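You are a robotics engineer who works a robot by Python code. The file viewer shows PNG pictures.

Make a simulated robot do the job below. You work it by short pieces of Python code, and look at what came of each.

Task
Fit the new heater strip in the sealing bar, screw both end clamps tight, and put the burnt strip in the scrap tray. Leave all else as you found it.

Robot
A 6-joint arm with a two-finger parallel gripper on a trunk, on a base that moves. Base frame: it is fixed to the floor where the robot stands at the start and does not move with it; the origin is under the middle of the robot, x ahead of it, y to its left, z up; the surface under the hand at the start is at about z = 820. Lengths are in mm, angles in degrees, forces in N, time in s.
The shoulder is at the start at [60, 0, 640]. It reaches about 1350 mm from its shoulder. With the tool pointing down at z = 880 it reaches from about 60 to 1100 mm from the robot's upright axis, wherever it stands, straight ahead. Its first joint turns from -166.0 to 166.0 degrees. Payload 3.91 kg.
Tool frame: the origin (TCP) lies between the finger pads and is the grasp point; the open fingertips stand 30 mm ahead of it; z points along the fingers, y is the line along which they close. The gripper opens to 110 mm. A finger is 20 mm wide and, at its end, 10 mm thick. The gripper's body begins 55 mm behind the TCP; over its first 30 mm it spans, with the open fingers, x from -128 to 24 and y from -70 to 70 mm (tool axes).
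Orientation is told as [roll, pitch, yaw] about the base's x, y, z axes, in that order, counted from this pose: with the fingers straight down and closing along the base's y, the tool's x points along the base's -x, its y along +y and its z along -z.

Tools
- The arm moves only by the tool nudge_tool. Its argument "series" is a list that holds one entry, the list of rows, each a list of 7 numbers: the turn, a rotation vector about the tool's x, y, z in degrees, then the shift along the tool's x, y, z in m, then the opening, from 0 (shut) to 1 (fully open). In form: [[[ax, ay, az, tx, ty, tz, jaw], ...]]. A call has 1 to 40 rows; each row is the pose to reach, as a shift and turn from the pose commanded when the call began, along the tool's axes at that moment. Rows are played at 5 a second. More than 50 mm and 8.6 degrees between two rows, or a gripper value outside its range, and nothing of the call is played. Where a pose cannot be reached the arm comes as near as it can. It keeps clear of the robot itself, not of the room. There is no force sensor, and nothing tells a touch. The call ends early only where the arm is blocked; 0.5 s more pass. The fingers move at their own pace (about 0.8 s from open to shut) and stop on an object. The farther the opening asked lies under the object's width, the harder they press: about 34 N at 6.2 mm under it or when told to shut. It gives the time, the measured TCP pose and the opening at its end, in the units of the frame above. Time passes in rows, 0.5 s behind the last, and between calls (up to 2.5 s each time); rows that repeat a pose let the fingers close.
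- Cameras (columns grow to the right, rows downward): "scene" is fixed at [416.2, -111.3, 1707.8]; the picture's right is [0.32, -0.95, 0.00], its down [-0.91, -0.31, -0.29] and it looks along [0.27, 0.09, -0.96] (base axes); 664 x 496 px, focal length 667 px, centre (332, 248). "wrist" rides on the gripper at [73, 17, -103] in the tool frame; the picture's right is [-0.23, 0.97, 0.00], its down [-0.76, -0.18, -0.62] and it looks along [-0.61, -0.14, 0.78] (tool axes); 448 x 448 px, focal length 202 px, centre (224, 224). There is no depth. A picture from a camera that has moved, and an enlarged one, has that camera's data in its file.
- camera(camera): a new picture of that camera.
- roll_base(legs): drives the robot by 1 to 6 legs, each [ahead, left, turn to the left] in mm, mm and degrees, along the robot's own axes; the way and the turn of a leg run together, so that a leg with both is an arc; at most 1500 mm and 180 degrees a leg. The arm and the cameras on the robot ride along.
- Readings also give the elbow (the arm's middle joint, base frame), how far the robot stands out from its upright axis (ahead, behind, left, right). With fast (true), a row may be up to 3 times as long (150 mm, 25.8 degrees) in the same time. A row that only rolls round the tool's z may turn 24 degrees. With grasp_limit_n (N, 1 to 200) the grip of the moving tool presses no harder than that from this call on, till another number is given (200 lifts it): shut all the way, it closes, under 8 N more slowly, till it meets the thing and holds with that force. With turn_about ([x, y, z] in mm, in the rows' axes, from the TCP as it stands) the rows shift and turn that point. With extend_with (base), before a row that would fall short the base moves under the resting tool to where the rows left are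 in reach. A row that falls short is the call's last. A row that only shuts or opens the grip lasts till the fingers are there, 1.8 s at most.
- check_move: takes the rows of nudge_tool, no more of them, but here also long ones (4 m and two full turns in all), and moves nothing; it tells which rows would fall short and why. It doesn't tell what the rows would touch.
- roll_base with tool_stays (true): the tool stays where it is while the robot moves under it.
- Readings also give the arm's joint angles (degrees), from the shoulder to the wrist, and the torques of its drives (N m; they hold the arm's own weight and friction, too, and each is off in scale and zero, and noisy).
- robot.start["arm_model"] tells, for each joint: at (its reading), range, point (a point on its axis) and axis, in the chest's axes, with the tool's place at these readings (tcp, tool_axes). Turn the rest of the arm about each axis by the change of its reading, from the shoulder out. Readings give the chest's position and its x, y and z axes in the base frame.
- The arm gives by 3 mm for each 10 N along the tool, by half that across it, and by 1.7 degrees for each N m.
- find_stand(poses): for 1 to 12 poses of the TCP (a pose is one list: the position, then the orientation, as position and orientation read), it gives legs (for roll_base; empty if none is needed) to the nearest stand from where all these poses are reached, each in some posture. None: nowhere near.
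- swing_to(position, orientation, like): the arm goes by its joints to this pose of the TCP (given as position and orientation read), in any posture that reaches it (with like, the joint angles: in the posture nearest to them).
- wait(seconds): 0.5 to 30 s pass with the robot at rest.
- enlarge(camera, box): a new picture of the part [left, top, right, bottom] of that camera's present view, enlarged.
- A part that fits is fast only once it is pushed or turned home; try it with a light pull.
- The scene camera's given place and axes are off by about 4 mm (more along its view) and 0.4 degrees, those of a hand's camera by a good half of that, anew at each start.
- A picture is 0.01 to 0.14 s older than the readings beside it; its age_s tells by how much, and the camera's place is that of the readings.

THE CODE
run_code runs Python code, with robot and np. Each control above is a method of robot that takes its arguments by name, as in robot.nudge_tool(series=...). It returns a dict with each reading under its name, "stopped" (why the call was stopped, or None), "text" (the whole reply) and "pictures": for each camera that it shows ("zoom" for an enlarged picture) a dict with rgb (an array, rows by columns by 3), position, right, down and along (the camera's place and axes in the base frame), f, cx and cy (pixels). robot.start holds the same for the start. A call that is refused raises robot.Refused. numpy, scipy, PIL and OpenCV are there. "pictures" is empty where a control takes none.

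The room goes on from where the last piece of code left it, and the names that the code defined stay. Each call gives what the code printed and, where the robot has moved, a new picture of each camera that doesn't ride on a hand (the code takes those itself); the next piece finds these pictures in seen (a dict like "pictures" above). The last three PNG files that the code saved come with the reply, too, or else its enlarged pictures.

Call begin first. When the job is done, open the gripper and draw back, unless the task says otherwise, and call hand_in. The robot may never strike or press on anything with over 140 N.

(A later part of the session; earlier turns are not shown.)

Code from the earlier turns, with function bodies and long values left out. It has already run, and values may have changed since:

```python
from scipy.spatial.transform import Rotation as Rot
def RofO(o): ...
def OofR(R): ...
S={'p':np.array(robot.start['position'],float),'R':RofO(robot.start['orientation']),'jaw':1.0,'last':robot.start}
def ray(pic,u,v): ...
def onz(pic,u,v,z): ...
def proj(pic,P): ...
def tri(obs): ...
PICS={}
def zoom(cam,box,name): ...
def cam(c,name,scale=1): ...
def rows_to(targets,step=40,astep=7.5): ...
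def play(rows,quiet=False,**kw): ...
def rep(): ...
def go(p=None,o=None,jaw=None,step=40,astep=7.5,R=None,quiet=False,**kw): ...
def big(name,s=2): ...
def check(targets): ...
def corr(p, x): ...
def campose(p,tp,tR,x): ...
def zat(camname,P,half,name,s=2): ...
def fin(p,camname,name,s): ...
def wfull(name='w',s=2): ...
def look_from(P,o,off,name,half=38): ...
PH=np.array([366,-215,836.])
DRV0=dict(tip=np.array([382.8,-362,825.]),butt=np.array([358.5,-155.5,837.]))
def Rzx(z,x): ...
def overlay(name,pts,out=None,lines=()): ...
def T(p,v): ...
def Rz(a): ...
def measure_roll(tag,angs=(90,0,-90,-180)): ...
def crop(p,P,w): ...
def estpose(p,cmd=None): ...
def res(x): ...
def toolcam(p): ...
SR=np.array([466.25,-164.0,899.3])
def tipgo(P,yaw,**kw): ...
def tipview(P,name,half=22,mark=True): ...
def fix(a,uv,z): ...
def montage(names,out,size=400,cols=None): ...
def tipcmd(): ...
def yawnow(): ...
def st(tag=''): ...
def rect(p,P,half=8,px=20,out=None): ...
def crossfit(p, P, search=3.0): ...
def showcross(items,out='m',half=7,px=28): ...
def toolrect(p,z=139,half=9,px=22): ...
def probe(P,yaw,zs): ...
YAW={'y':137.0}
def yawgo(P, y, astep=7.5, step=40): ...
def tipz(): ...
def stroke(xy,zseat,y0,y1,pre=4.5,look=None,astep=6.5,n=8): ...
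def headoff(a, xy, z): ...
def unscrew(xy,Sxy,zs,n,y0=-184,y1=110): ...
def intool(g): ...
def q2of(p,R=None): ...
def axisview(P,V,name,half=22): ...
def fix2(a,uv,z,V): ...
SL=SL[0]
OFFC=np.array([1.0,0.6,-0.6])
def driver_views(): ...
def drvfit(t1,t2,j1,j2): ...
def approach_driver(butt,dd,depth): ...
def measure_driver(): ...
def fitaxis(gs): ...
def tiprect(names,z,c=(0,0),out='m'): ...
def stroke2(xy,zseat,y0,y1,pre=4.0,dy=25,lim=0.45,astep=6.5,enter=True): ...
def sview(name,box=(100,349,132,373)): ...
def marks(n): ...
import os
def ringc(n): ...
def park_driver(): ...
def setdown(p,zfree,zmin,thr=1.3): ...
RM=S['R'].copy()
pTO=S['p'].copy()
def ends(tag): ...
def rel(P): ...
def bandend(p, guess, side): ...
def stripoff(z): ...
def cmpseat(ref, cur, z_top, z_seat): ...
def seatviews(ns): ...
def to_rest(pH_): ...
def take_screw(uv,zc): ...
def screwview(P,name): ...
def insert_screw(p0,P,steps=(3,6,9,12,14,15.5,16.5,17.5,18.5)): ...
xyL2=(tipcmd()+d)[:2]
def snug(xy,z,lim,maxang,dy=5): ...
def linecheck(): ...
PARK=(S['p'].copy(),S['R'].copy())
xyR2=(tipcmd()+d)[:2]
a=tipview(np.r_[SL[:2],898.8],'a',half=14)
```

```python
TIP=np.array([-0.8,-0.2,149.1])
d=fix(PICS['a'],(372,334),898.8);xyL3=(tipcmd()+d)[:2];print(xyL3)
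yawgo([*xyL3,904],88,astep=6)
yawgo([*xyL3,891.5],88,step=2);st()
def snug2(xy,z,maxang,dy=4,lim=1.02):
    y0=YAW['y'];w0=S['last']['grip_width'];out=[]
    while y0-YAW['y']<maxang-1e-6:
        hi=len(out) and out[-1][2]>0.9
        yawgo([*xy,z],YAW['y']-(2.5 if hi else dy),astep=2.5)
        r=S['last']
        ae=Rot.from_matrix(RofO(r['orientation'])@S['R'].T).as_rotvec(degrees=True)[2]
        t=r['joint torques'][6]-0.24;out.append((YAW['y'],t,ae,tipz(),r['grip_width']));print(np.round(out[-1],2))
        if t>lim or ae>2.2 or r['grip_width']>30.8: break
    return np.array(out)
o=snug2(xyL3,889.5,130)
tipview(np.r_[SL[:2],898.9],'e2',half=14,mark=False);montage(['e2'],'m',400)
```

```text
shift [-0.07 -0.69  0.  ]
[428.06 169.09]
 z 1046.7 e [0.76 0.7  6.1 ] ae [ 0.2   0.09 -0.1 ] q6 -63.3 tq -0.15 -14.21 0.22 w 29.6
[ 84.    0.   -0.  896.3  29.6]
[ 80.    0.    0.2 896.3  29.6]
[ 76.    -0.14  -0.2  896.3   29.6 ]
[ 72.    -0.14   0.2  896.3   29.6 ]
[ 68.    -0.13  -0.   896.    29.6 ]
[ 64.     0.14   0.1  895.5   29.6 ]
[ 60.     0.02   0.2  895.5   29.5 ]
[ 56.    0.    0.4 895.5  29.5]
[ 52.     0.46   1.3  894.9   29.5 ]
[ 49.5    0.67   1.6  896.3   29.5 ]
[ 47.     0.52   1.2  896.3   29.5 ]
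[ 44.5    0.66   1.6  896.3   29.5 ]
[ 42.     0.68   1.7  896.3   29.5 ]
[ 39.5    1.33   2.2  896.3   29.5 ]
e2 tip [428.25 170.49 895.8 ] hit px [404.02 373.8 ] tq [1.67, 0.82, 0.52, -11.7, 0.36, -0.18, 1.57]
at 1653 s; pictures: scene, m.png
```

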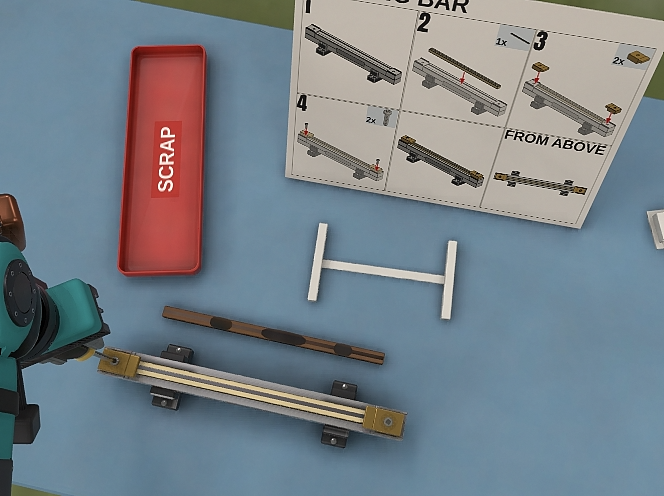

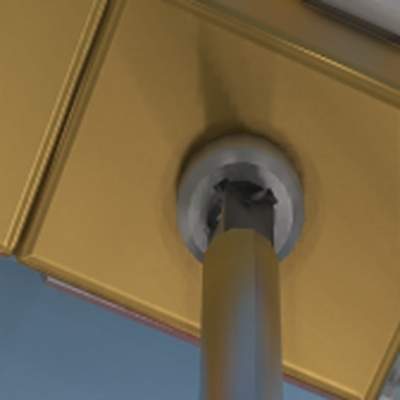

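```python
yawgo([*xyL3,889.5],YAW['y']-1.5);st()
yawgo([*xyL3,889.5],YAW['y']+3.0);st()
yawgo([*xyL3,925],YAW['y'],step=3);st()
tipview(np.r_[SL[:2],898.8],'e0',half=18,mark=False)
yawgo([*xyL3,925],180,astep=8)
sview('e8');wfull('w',1);montage(['e0','e8','w'],'m',448)
```

```text
z 1045.4 e [-0.81  0.64  6.8 ] ae [-0.03 -0.28  3.2 ] q6 -16.1 tq 1.09 -12.0 1.71 w 29.5
 z 1045.4 e [-1.13  0.28  6.8 ] ae [-0.02 -0.28  0.2 ] q6 -16.4 tq 2.35 -12.29 0.44 w 29.5
 z 1072.4 e [ 0.27  0.68 -1.7 ] ae [ 0.07 -0.08 -0.2 ] q6 -16.1 tq -5.79 -21.19 0.26 w 29.4
e0 tip [428.31 169.91 923.87] hit px [351.67 350.18] tq [1.38, -5.79, -0.13, -21.19, 0.05, -0.06, 0.26]
at 1661 s; pictures: scene, m.png
```

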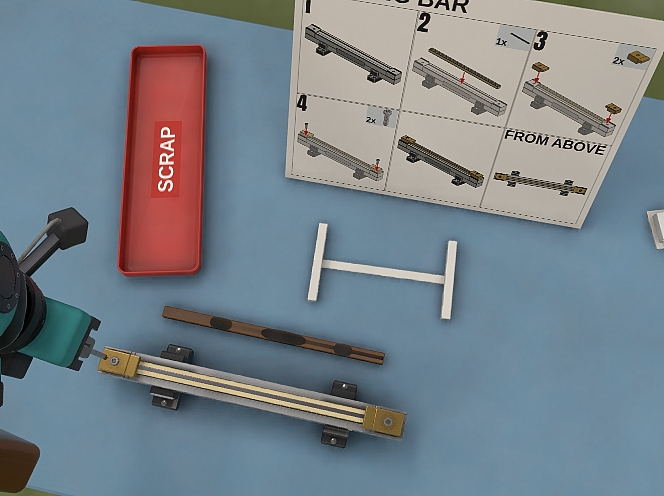

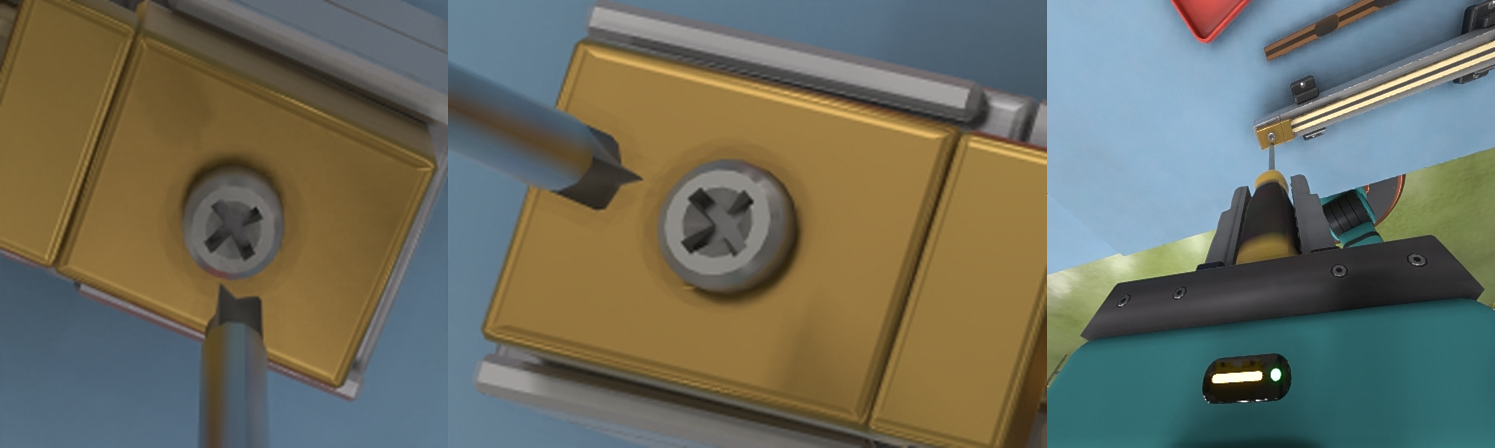

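```python
yawgo([*tipcmd()[:2],960],YAW['y'],step=15)
yawgo([*tipcmd()[:2],960],7,astep=8)
yawgo([440,-330,960],7,step=35)
yawgo([440,-330,960],-173,astep=8)
Rp=PARK[1]@Rz(7)
go(PARK[0]+[0,0,200],R=Rp,astep=6,step=25,quiet=True)
go(PARK[0]+[0,0,15],step=20,quiet=True)
go(PARK[0]+[0,0,7],step=4,quiet=True);b0=np.array(S['last']['joint torques'])
for dz_ in(5,4,3,2,1,0,-1):
    go(PARK[0]+[0,0,dz_],quiet=True);t_=np.array(S['last']['joint torques'])-b0;print(dz_,t_)
    if abs(t_[4])>0.5 or abs(t_[1])>1.6: break
for j in(0.29,0.33,0.38,0.5): go(jaw=j,quiet=True)
go(S['p']+[0,0,2],quiet=True)
go(S['p']-95*PARK[1][:,2],step=12,quiet=True)
wfull('w1',1)
go(S['p']+[0,0,180],step=30,quiet=True)
go([420,-420,1020],quiet=True)
go(None,[0,0,-173],quiet=True);go(None,[0,0,-83],quiet=True);go(None,[0,0,7],quiet=True);YAW['y']=7
d1,d2=driver_views()
montage(['w1'],'m',448);montage(['d1','d2'],'m2',640)
```

```text
5 [ 1.01  0.33  0.6   0.2   0.02  0.17 -0.06]
4 [-0.18 -0.66 -0.02  0.46  0.1   0.15 -0.02]
3 [-0.24 -0.34  0.32  0.5   0.09  0.07 -0.04]
2 [ 0.17 -0.88  0.1   0.17 -0.02  0.19 -0.06]
1 [ 1.03 -0.21 -0.18  0.6  -0.15 -0.48 -0.03]
0 [-0.87  2.6   0.04  1.07 -0.56 -0.71 -0.08]
at 1709 s; pictures: scene, m.png, m2.png
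```

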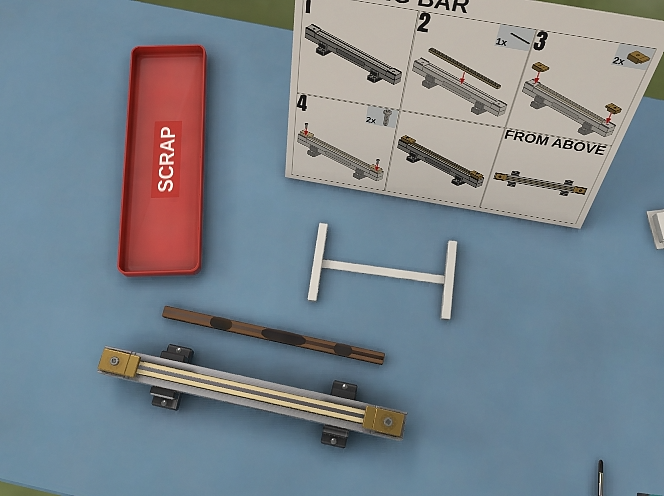

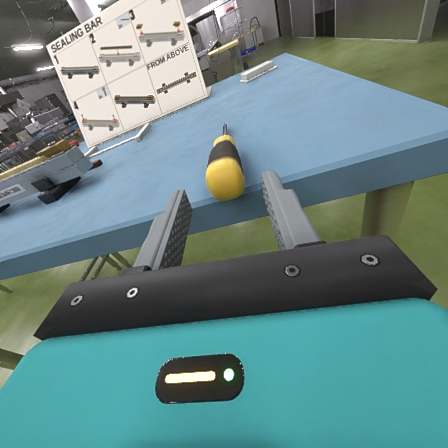

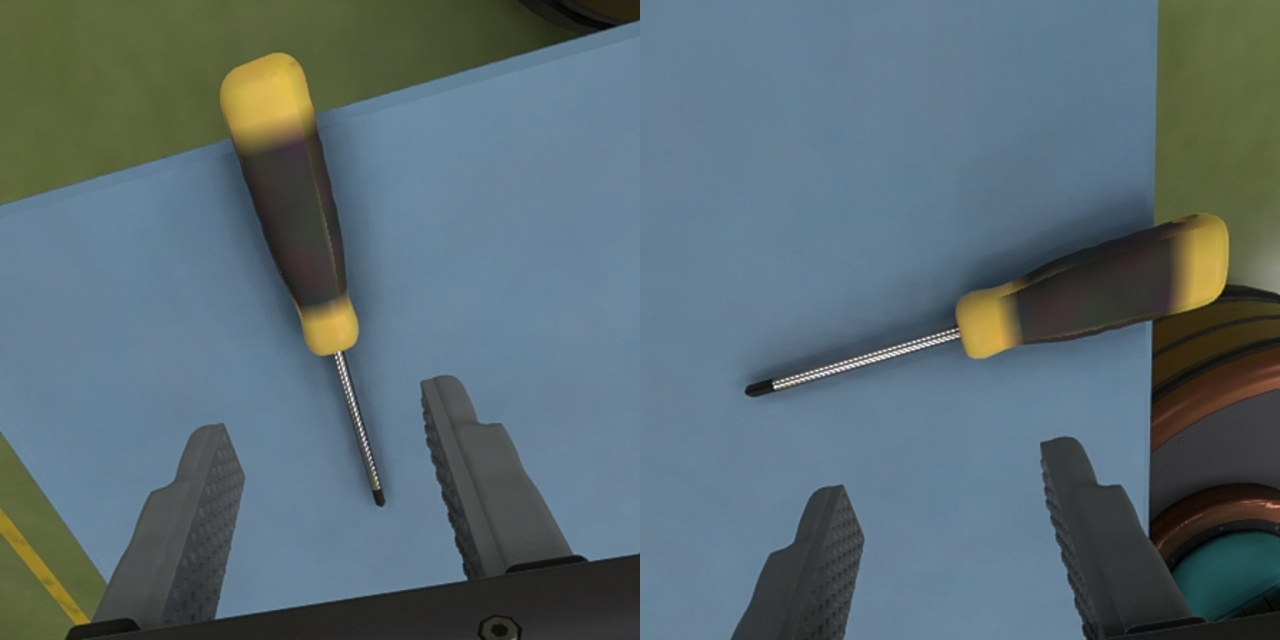

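```python
k=1.4
tip,dd=drvfit((381*k,505*k),(105*k,391*k),(335*k,340*k),(318*k,333*k));butt=tip-206*dd;print(tip,dd,butt)
butt=butt+[0,0,0.5]
GH=approach_driver(butt,dd,8)
go(GH,step=5)
b=zat('wrist',S['p']+S['R'][:,2]*70,70,'b',1)
overlay('b',[T(b,[0,0,z]) for z in(198,184,94,-8)]+[T(b,[-17,0,30])])
eo=np.array([330.0,-462.0,0]);en=np.array([np.cos(np.radians(7.1)),np.sin(np.radians(7.1)),0])
print('butt from edge',(butt-eo)@en,'fingertips from edge',(S['p']+OFFC+30*dd-eo)@en)
```

```text
[ 513.16 -436.17  824.3 ] [ 514.26 -436.7   824.3 ] [ 410.27 -453.68  830.5 ] [ 413.45 -452.27  830.5 ] [ 515.34 -435.97  821.61] [ 412.61 -452.59  826.69]
[ 513.71 -436.44  824.3 ] [ 0.99  0.16 -0.06] [ 310.74 -469.39  836.65]
t 1728.9 pos [303.1, -469.7, 835.3] ori [-4.1, 86.5, -175.0] w 54.5 err [ 0.25  1.41 -2.87] aerr [ 0.24  0.09 -0.13] q [85.4, 5.3, 0.0, 132.6, 84.3, 90.5, 42.1]
t 1730.0 pos [318.0, -467.8, 837.3] ori [-4.0, 86.5, -175.0] w 54.5 err [0.37 0.91 0.03] aerr [ 0.23  0.09 -0.23] q [83.7, 5.3, 0.0, 132.7, 85.5, 89.3, 42.0]
butt from edge -20.02292137972148 fingertips from edge 17.8826661883003
at 1730 s; pictures: scene, b.png
```

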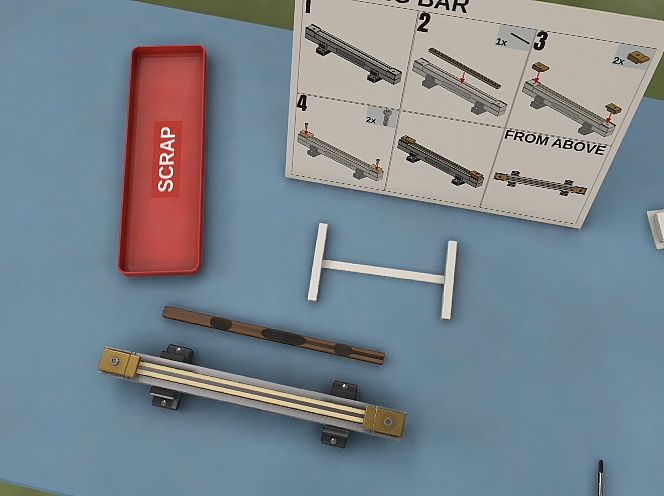

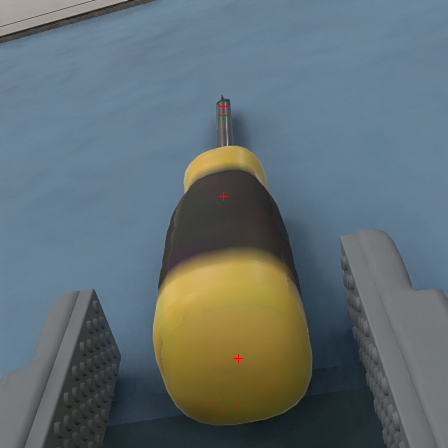

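```python
go(jaw=0,grasp_limit_n=10,quiet=True);go(jaw=0,grasp_limit_n=200)
pA,RA=S['p'].copy(),S['R'].copy()
dh=dd*[1,1,0];dh/=np.linalg.norm(dh)
go(pA+[0,0,12],step=4,quiet=True)
go(pA+[0,0,12]-24*dh,step=8,quiet=True)
go(None,R=RA@Rz(90),astep=6)
wfull('w0',1)
b0=np.array(S['last']['joint torques']);pB=pA-24*dh
for dz_ in(7,4,2,1,0,-1,-2,-3,-4,-5):
    go(pB+[0,0,dz_],step=2,quiet=True);t_=np.array(S['last']['joint torques'])-b0;print(dz_,t_)
    if abs(t_[4])>0.5 or abs(t_[1])>1.8: break
for j in(0.295,0.33): go(jaw=j,quiet=True)
robot.wait(seconds=1)
wfull('w1',1);montage(['w0','w1'],'m',560);rep()
```

```text
t 1733.2 pos [317.3, -467.7, 835.6] ori [-0.9, 86.3, -171.6] w 28.8 err [-0.33  1.01 -1.67] aerr [0.02 0.27 0.08] q [83.7, 5.3, 0.0, 132.7, 85.4, 89.2, 41.9]
t 1738.9 pos [295.0, -470.9, 847.2] ori [-86.7, 0.0, 99.1] w 28.8 err [ 1.06  1.66 -2.07] aerr [ 0.02 -0.14 -0.12] q [86.3, 4.6, 0.0, 132.1, 83.7, 91.3, 133.0]
7 [-0.41  0.02 -0.13  0.29 -0.09 -0.13  0.01]
4 [ 0.29  0.04  0.27 -0.02 -0.26  0.03  0.  ]
2 [-0.11  0.51  0.05  0.22 -0.27 -0.32  0.01]
1 [-0.16  1.66  0.09  1.08 -0.57 -0.71  0.11]
t 1742.4 pos [294.4, -471.7, 837.5] ori [-86.7, 0.0, 99.2] w 36.0 err [ 0.46  0.86 -0.77] aerr [ 0.02 -0.14 -0.02] q [86.3, 5.5, 0.0, 132.5, 83.7, 91.2, 131.7]
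at 1743 s; pictures: scene, m.png
```

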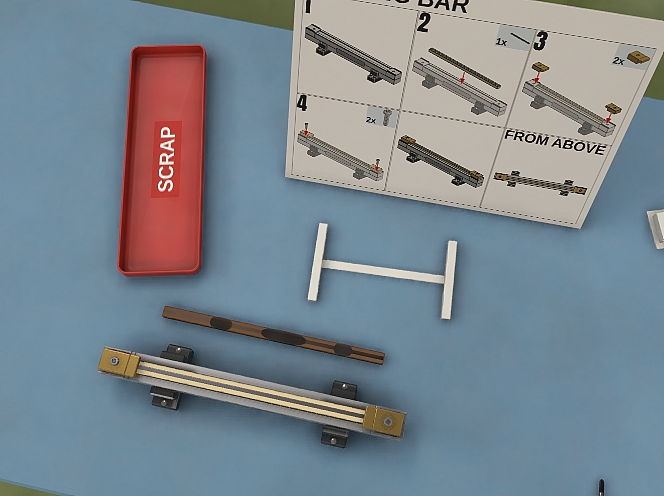

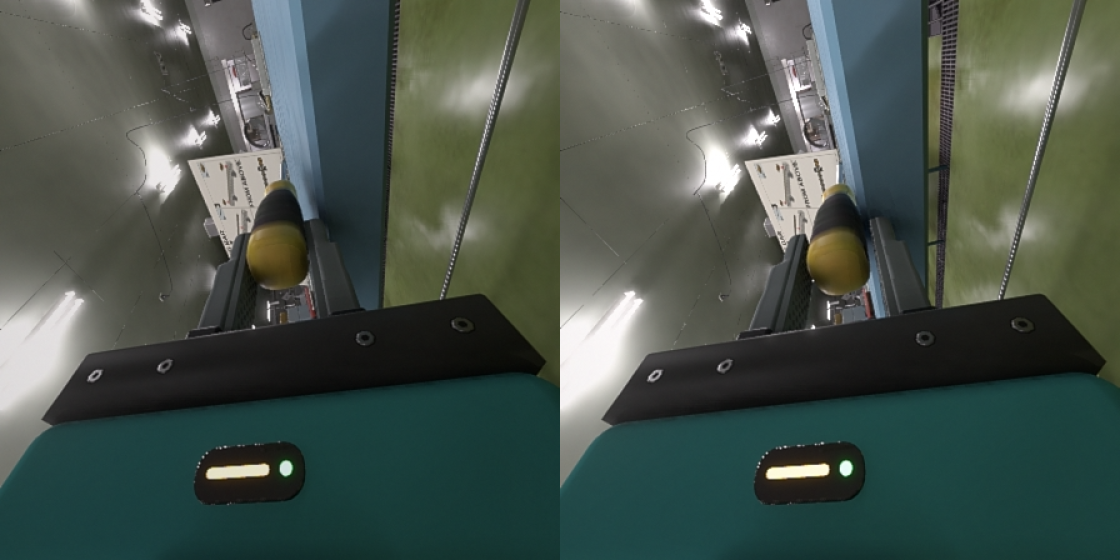

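```python
go(jaw=0.5,quiet=True)
go(S['p']-55*RA[:,2],step=10,quiet=True)
go(None,R=RA,astep=7,quiet=True)
go(S['p']+[0,0,180],step=30,quiet=True)
go([420,-420,1020],quiet=True)
go(None,[0,0,-173],quiet=True);go(None,[0,0,-83],quiet=True);go(None,[0,0,7],quiet=True);YAW['y']=7
go([375,-462,965],quiet=True)
d1=zat('wrist',[375,-462,835],125,'d1',2)
go([395,-440,965],[0,0,97],quiet=True)
d2=zat('wrist',[385,-462,835],125,'d2',2)
montage(['d1','d2'],'m2',640)
```

```text
at 1765 s; pictures: scene, m2.png
```

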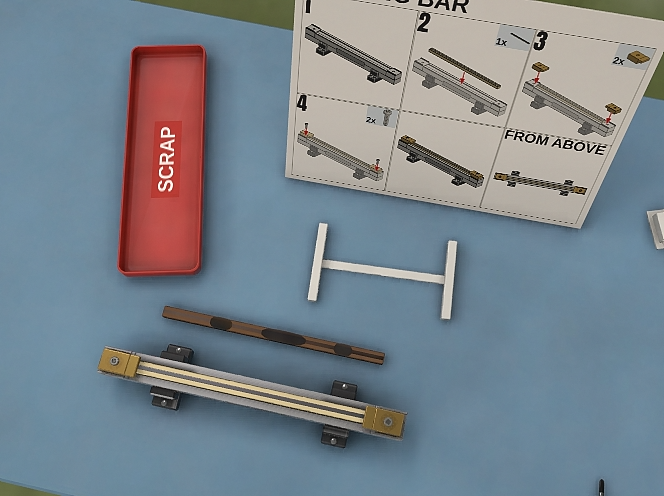

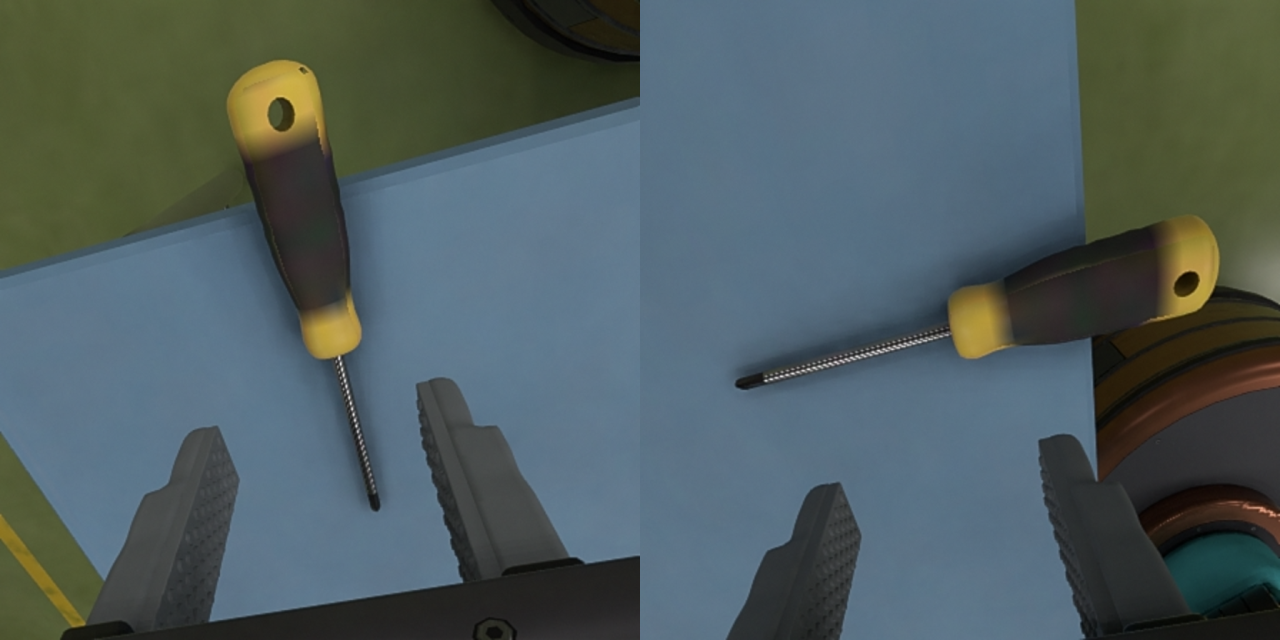

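```python
tip,dd=drvfit((376*k,511*k),(95*k,384*k),(336*k,345*k),(309*k,330*k));butt=tip-206*dd;print(tip,dd,butt)
GH=approach_driver(butt,dd,8)
go(GH,step=5)
b=zat('wrist',S['p']+S['R'][:,2]*70,70,'b',1)
overlay('b',[T(b,[0,0,z]) for z in(198,184,94,-8)])
```

```text
[ 491.18 -442.95  824.3 ] [ 491.82 -443.71  824.3 ] [ 387.15 -457.27  830.5 ] [ 390.87 -457.5   830.5 ] [ 492.89 -442.94  822.01] [ 390.42 -456.59  823.35]
[ 491.5  -443.33  824.3 ] [ 0.99  0.14 -0.06] [ 287.78 -471.26  836.62]
t 1784.6 pos [280.1, -471.1, 834.2] ori [2.6, 86.3, -169.6] w 54.7 err [ 0.25  1.71 -3.44] aerr [-0.2   0.24 -0.  ] q [88.2, 5.1, 0.0, 133.0, 83.0, 91.3, 41.3]
t 1785.7 pos [295.0, -469.5, 832.8] ori [2.2, 86.3, -169.8] w 54.7 err [ 0.31  1.28 -3.95] aerr [-0.18  0.25  0.2 ] q [86.5, 5.1, 0.0, 133.1, 84.3, 90.2, 41.3]
at 1786 s; pictures: scene, b.png
```

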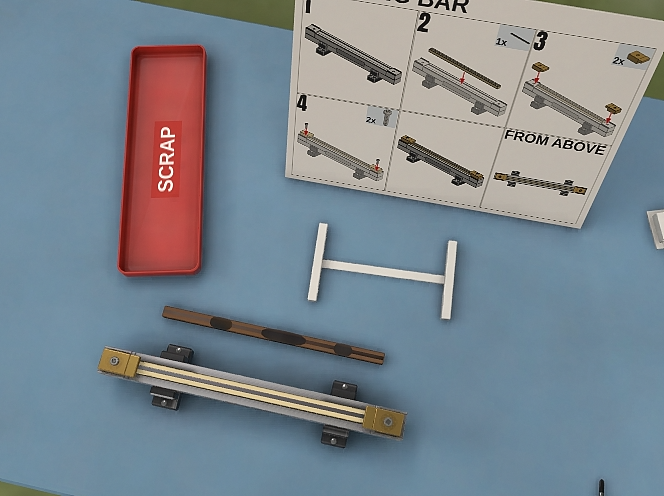

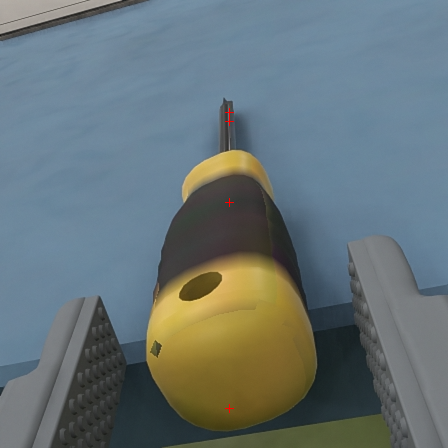

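```python
go(S['p']+[0,0,2.5],quiet=True)
go(jaw=0,grasp_limit_n=10,quiet=True);go(jaw=0,grasp_limit_n=200)
pA,RA=S['p'].copy(),S['R'].copy()
dh=dd*[1,1,0];dh/=np.linalg.norm(dh)
go(pA+[0,0,25],step=5,quiet=True)
go(None,R=RA@Rz(-90),astep=6,quiet=True);go(None,R=RA@Rz(-180),astep=6)
pB=pA+26*dh
go(pB+[0,0,25],step=9,quiet=True);go(pB+[0,0,12],step=5,quiet=True)
b0=np.array(S['last']['joint torques'])
for dz_ in(8,6,4,2,1,0,-1,-2,-3,-4,-5):
    go(pB+[0,0,dz_],step=2,quiet=True);t_=np.array(S['last']['joint torques'])-b0;print(dz_,t_)
    if abs(t_[4])>0.5 or abs(t_[1])>1.8: break
for j in(0.33,0.37,0.5): go(jaw=j,quiet=True)
go(S['p']-12*dh+[0,0,2],step=6,quiet=True)
go(S['p']-40*dh,step=12,quiet=True)
go(S['p']+[0,0,140],step=20,quiet=True)
go([390,-460,965],[0,0,7],astep=6);YAW['y']=7
d1=zat('wrist',[395,-460,835],125,'d1',2)
go([420,-437,965],[0,0,97],quiet=True)
d2=zat('wrist',[410,-460,835],125,'d2',2)
montage(['d1','d2'],'m2',640)
```

```text
t 1789.1 pos [295.8, -469.7, 836.6] ori [-4.7, 86.4, -176.8] w 32.7 err [ 1.11  1.08 -2.65] aerr [0.27 0.2  0.08] q [86.4, 5.0, 0.0, 133.1, 84.4, 90.3, 41.9]
t 1797.6 pos [295.2, -468.5, 862.9] ori [5.8, -86.5, 1.9] w 32.8 err [ 0.51  2.28 -1.35] aerr [ 0.34  0.1  -0.12] q [86.4, 2.8, 0.0, 132.0, 84.7, 90.6, -134.7]
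8 [ 0.6   0.24  0.3  -0.12 -0.04  0.06  0.  ]
6 [-0.09  0.17  0.07 -0.03  0.08  0.07  0.05]
4 [ 0.18 -0.4  -0.18 -0.02 -0.06  0.1   0.05]
2 [ 0.23 -0.41  0.45  0.57 -0.07  0.07  0.02]
1 [-0.44 -0.25  0.2   0.    0.02 -0.03  0.  ]
0 [-0.02 -0.14 -0.41  0.92 -0.26 -0.36  0.12]
-1 [ 0.33  1.14  0.29  1.36 -0.47 -0.47  0.05]
-2 [ 0.82  3.26  0.46  2.85 -1.22 -1.51  0.18]
t 1813.5 pos [390.7, -458.6, 963.7] ori [-0.2, 0.2, 7.1] w 54.4 err [ 0.7  1.4 -1.3] aerr [-0.22  0.17  0.1 ] q [54.2, -2.8, 0.0, 104.3, -0.3, 78.3, -61.2]
at 1816 s; pictures: scene, m2.png
```

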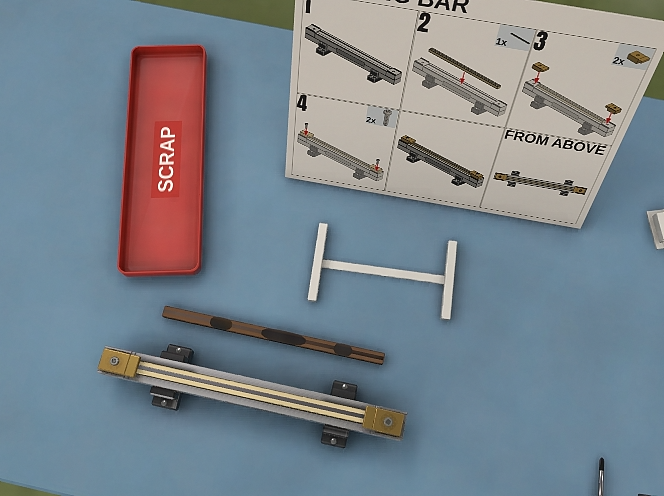

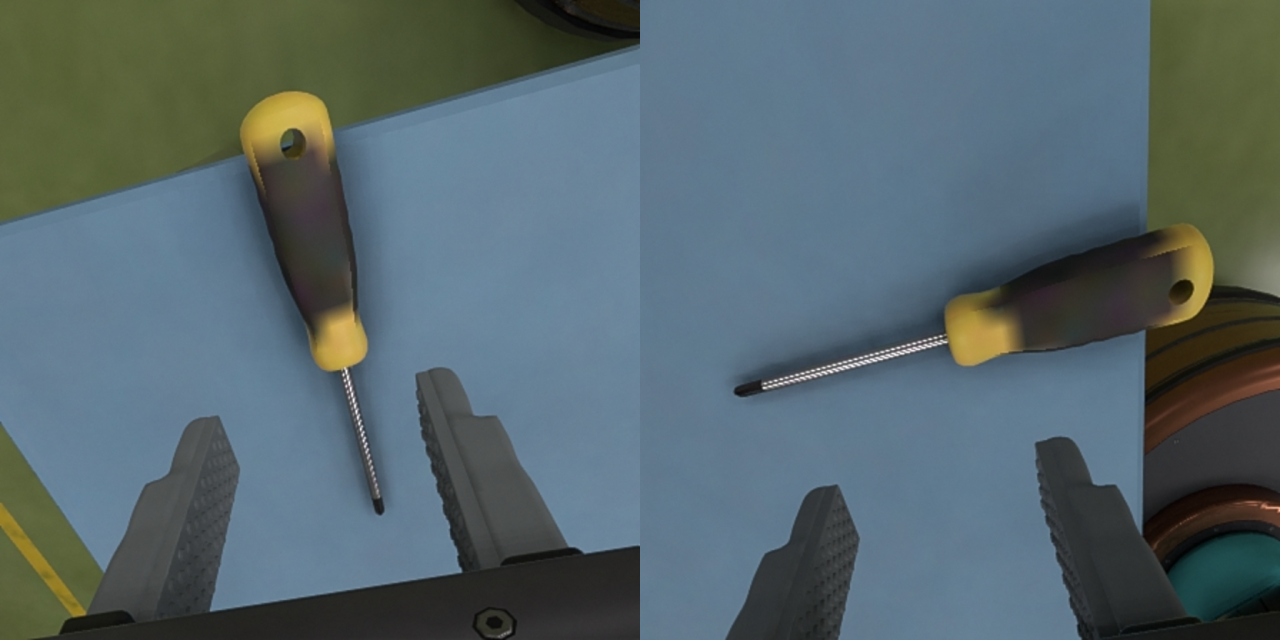

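```python
tip,dd=drvfit((380*k,515*k),(94*k,391*k),(343*k,355*k),(307*k,339*k));butt=tip-206*dd;print(tip,dd,butt)
yw=np.degrees(np.arctan2(dd[1],dd[0]));Gp=butt+60*dd;Gp[2]=852.5;print(yw,Gp)
OFFC=np.array([1.0,1.2,-1.3])
go([*(Gp-OFFC)[:2],940],[0,0,yw],jaw=0.5,quiet=True)
go(Gp-OFFC,step=15)
go(jaw=0,grasp_limit_n=25)
go(S['p']+[0,0,50],step=12,quiet=True)
Gh=np.array([365.5,-215,852.5])-OFFC
go(None,[0,0,-83.3],astep=6,quiet=True)
go(Gh+[0,0,50],step=25,quiet=True)
setdown(Gh,Gh[2]+4,Gh[2]-3,thr=1.0)
go(S['p']+[0,0,0.5],quiet=True)
for j in(0.33,0.38,0.55): go(jaw=j,quiet=True)
go(S['p']+[0,0,100],step=15,quiet=True)
go(PICS['h2']['cp']+[-2.5,0.8,2.8],R=PICS['h2']['cR'],jaw=1,quiet=True)
zat('wrist',PH+[5,-30,0],110,'fin');overlay('fin',[DRV0['tip'],[362.5,-172,851.6]])
```

```text
[ 518.61 -437.14  824.3 ] [ 517.32 -438.79  824.3 ] [ 413.15 -451.62  830.5 ] [ 416.28 -451.93  830.5 ] [ 518.03 -437.88  824.07] [ 416.   -451.08  824.63]
[ 517.97 -437.97  824.3 ] [ 0.99  0.13 -0.06] [ 314.15 -465.23  836.54]
7.617646029787328 [ 373.51 -457.29  852.5 ]
t 1820.9 pos [373.7, -456.7, 851.0] ori [0.2, 0.3, 7.7] w 54.4 err [ 1.19  1.79 -2.8 ] aerr [0.16 0.32 0.08] q [55.6, -1.4, 0.0, 114.8, -0.2, 66.8, -63.2]
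t 1823.1 pos [373.3, -456.2, 851.0] ori [0.0, -0.1, 7.7] w 32.4 err [ 0.79  2.29 -2.8 ] aerr [ 0.01 -0.1   0.08] q [55.7, -1.6, 0.0, 115.0, 0.1, 66.4, -63.4]
down at 851.8 [364.6, -214.7, 852.3] 1.1499999999999986
at 1843 s; pictures: scene, fin.png
```

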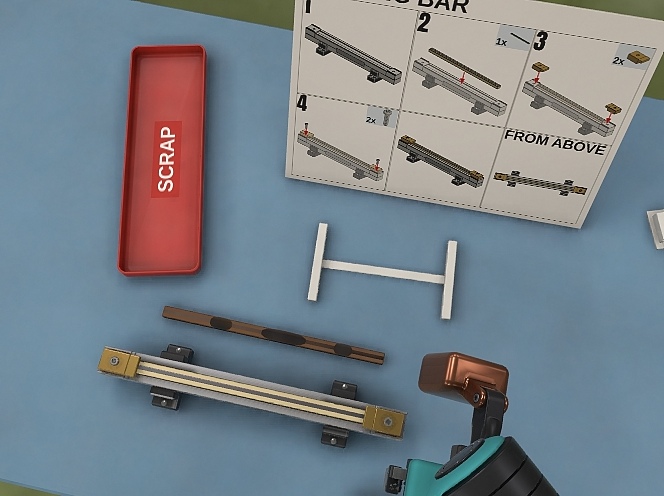

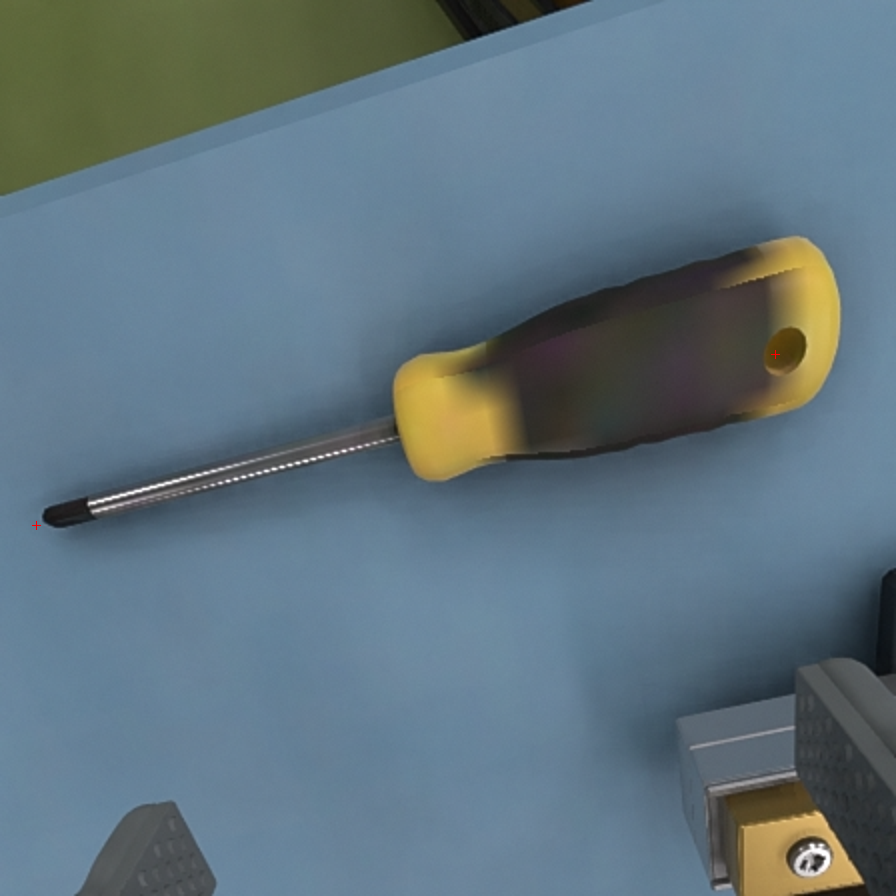

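```python
go([450,-100,1020],[0,0,7],quiet=True)
go([560,230,1080],quiet=True)
t1=wfull('t1')
sc=robot.start['pictures']['scene']
for z in(835,845): print([onz(sc,*uv,z) for uv in[(131,46),(206,46),(201,274),(118,274)]])
overlay('t1',[onz(sc,*uv,840) for uv in[(131,46),(206,46),(201,274),(118,274)]])
```

```text
[array([869.47, 362.52, 835.  ]), array([905.84, 255.69, 835.  ]), array([574.57, 129.58, 835.  ]), array([538.43, 235.72, 835.  ])]
[array([864.28, 357.09, 845.  ]), array([900.23, 251.48, 845.  ]), array([572.75, 126.82, 845.  ]), array([537.03, 231.75, 845.  ])]
at 1847 s; pictures: scene, t1.png
```

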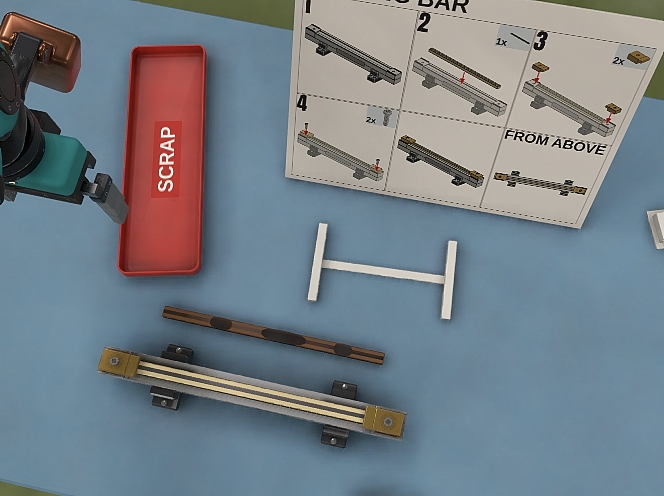

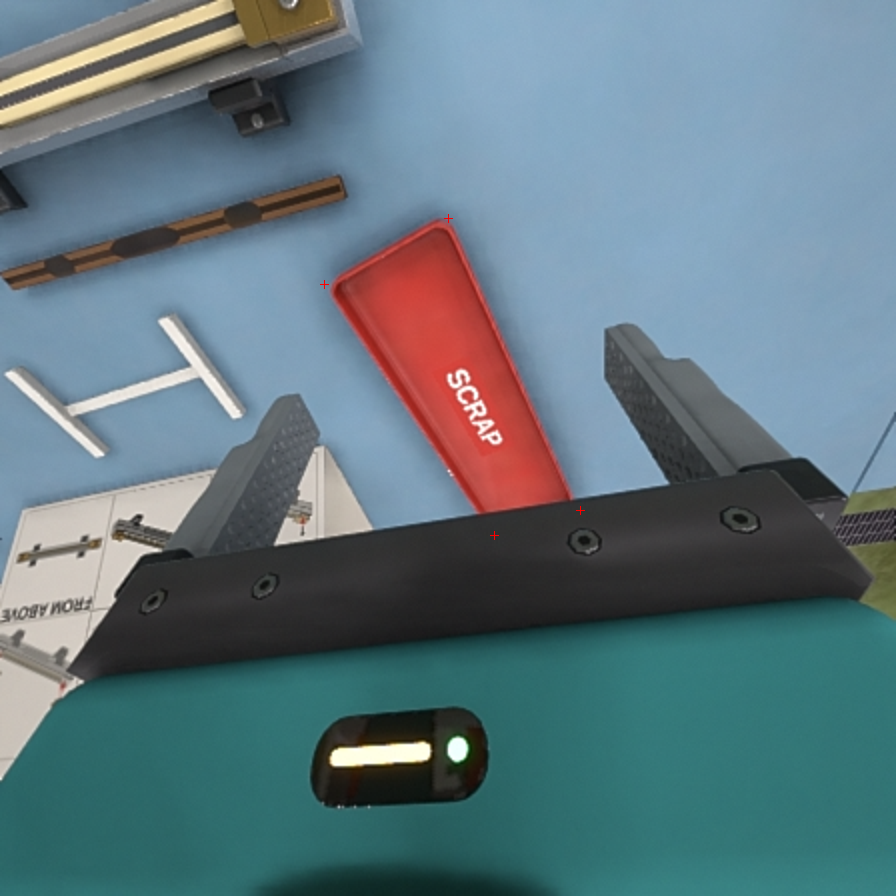

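```python
go([528,8,1000],quiet=True);go(pTO+[0,0,100],R=RM,jaw=0.32,quiet=True)
go(pTO+[0,0,15],step=15,quiet=True);go(pTO,step=5,quiet=True)
go(jaw=0,grasp_limit_n=20)
go(pTO+[0,0,12],step=4,quiet=True);go([*pTO[:2],975],step=20,quiet=True)
go([550,140,975],step=25,quiet=True)
go(None,[0,0,20.9],astep=5,quiet=True)
TC=np.array([718.0,242.0,0])
go([*TC[:2],975],step=25,quiet=True);print(q2of([*TC[:2],855]))
go([*TC[:2],900],step=15)
wfull('w',1)
```

```text
t 1856.0 pos [529.8, 8.0, 852.2] ori [-0.2, 0.2, -83.7] w 14.4 err [ 1.8  0.  -2.5] aerr [ 0.18  0.22 -0.32] q [-1.0, -9.6, 0.0, 122.8, 0.2, 66.9, 84.4]
12.283589192380107
t 1869.1 pos [719.4, 241.6, 897.7] ori [-0.1, 0.3, 20.7] w 14.4 err [ 1.4 -0.4 -2.3] aerr [-0.2   0.24 -0.2 ] q [-20.3, 11.1, 0.0, 94.9, -0.2, 74.0, -0.4]
at 1869 s; pictures: scene, w.png
```

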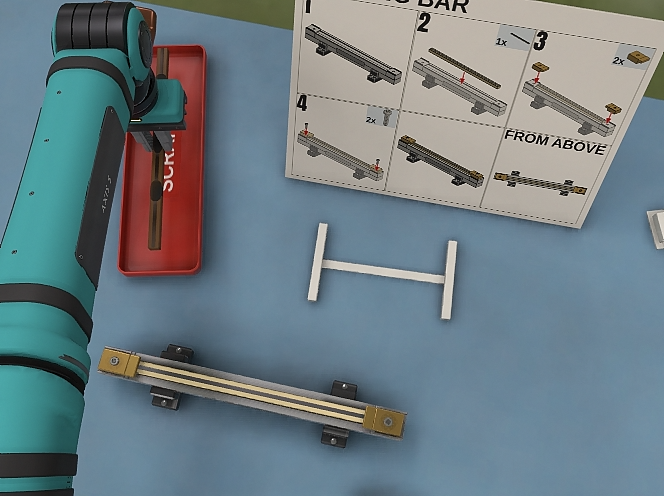

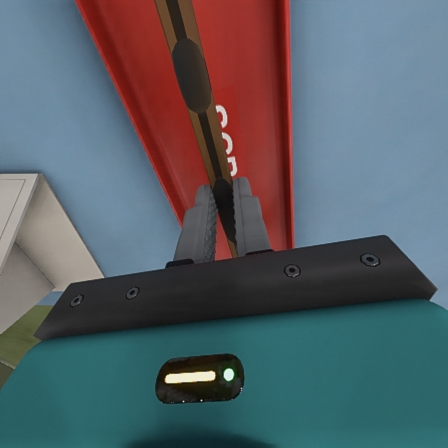

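```python
print(onz(sc,163,46,874),onz(sc,155,249,874))
setdown(TC,868,852,thr=1.3)
go(S['p']+[0,0,0.6],quiet=True)
for j in(0.17,0.32): go(jaw=j,quiet=True)
go(S['p']+[0,0,120],step=15,quiet=True)
go([470,160,1020],[0,0,7],jaw=1,quiet=True)
look_from(np.r_[SL[:2]-[0,8],890],[0,-52,7],[15,5,90],'e0',40)
go(S['p']+[0,0,25],quiet=True)
look_from(np.r_[SR[:2]+[0,8],890],[0,-52,7],[15,5,90],'e1',40)
go(S['p']+[10,0,60],quiet=True)
go([430,-420,1100],[0,0,0],quiet=True)
for n in('e0','e1'): PICS[n+'r']=dict(PICS[n],rgb=PICS[n]['rgb'][::-1,::-1].copy());os.remove(n+'.png')
montage(['e0r','e1r'],'m',640)
ends('f');wfull('w',2)
```

```text
[864.04 297.8  874.  ] [579.42 188.32 874.  ]
down at 859 [718.7, 243.5, 858.3] 1.370000000000001
t 1883.3 pos [367.4, 149.3, 955.6] ori [0.0, -51.8, 6.9] w 109.9 err [ 0.4   0.89 -1.63] aerr [-0.02  0.2  -0.1 ] q [-41.4, -40.7, 0.0, 139.3, -40.9, 42.9, 55.4]
t 1886.9 pos [408.3, -168.3, 956.5] ori [0.3, -52.0, 6.9] w 109.9 err [ 2.67  0.18 -0.73] aerr [0.18 0.02 0.14] q [45.3, -32.2, 0.0, 135.9, 52.4, 52.3, -76.8]
at 1891 s; pictures: scene, m.png, m2.png, w.png
```

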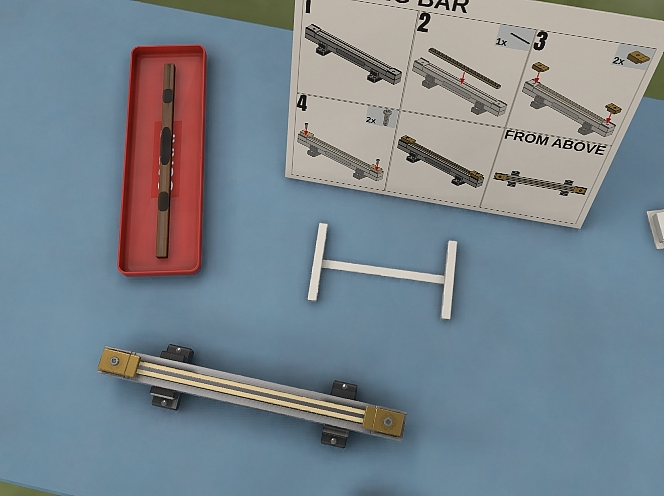

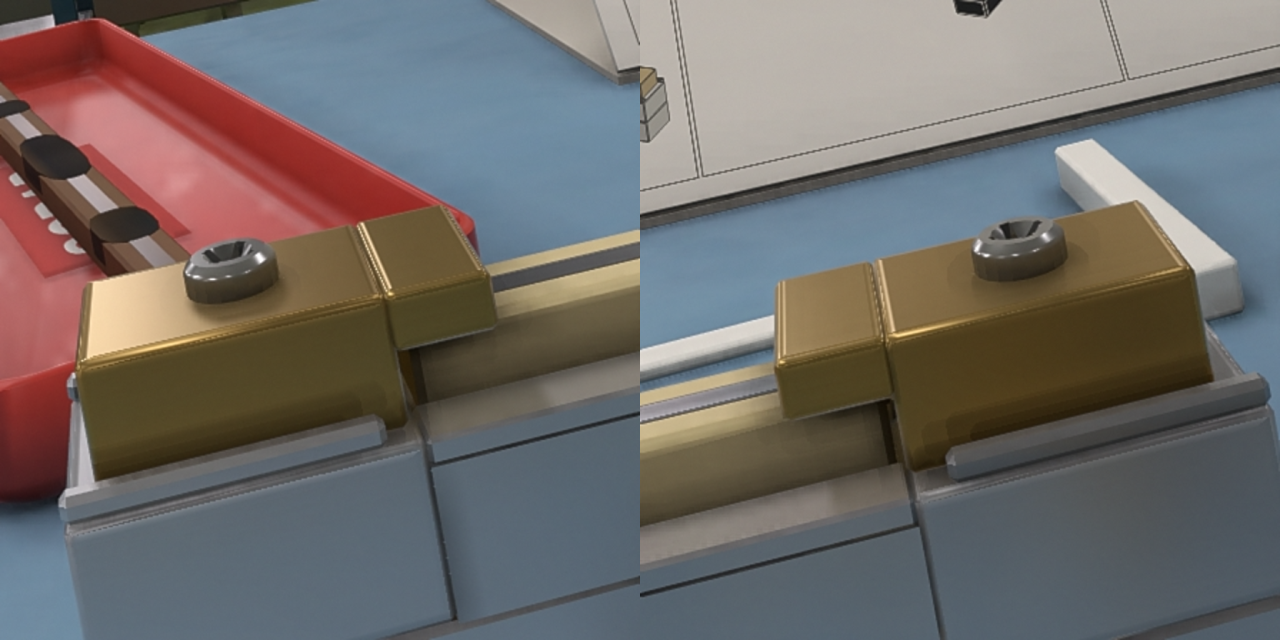

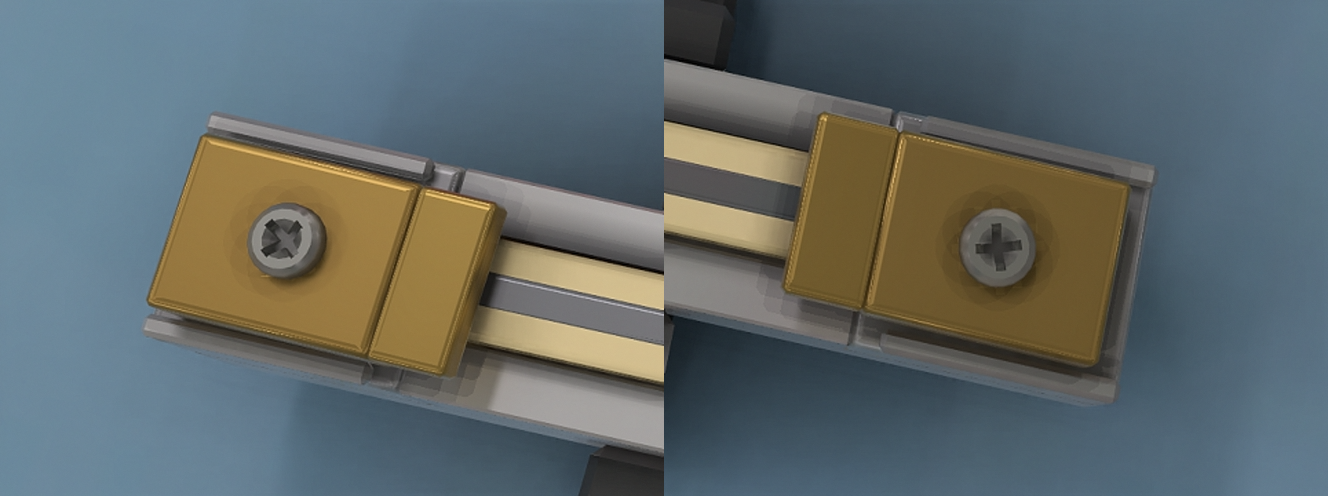

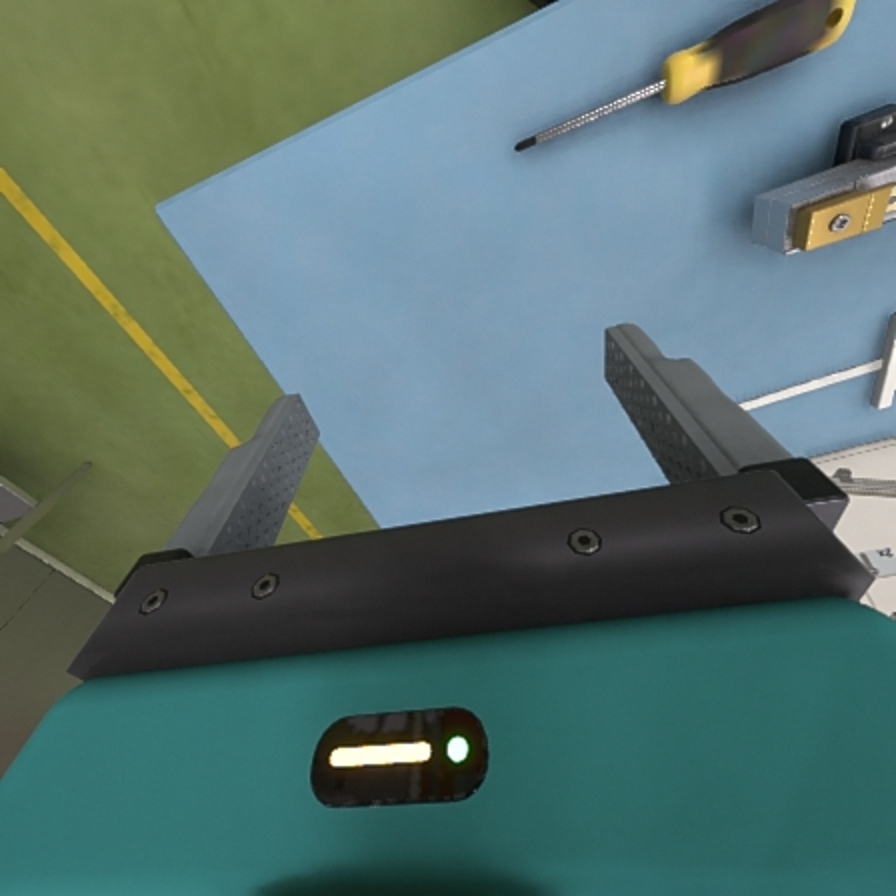

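Request:
hand_in()

```text
Handed in.
```

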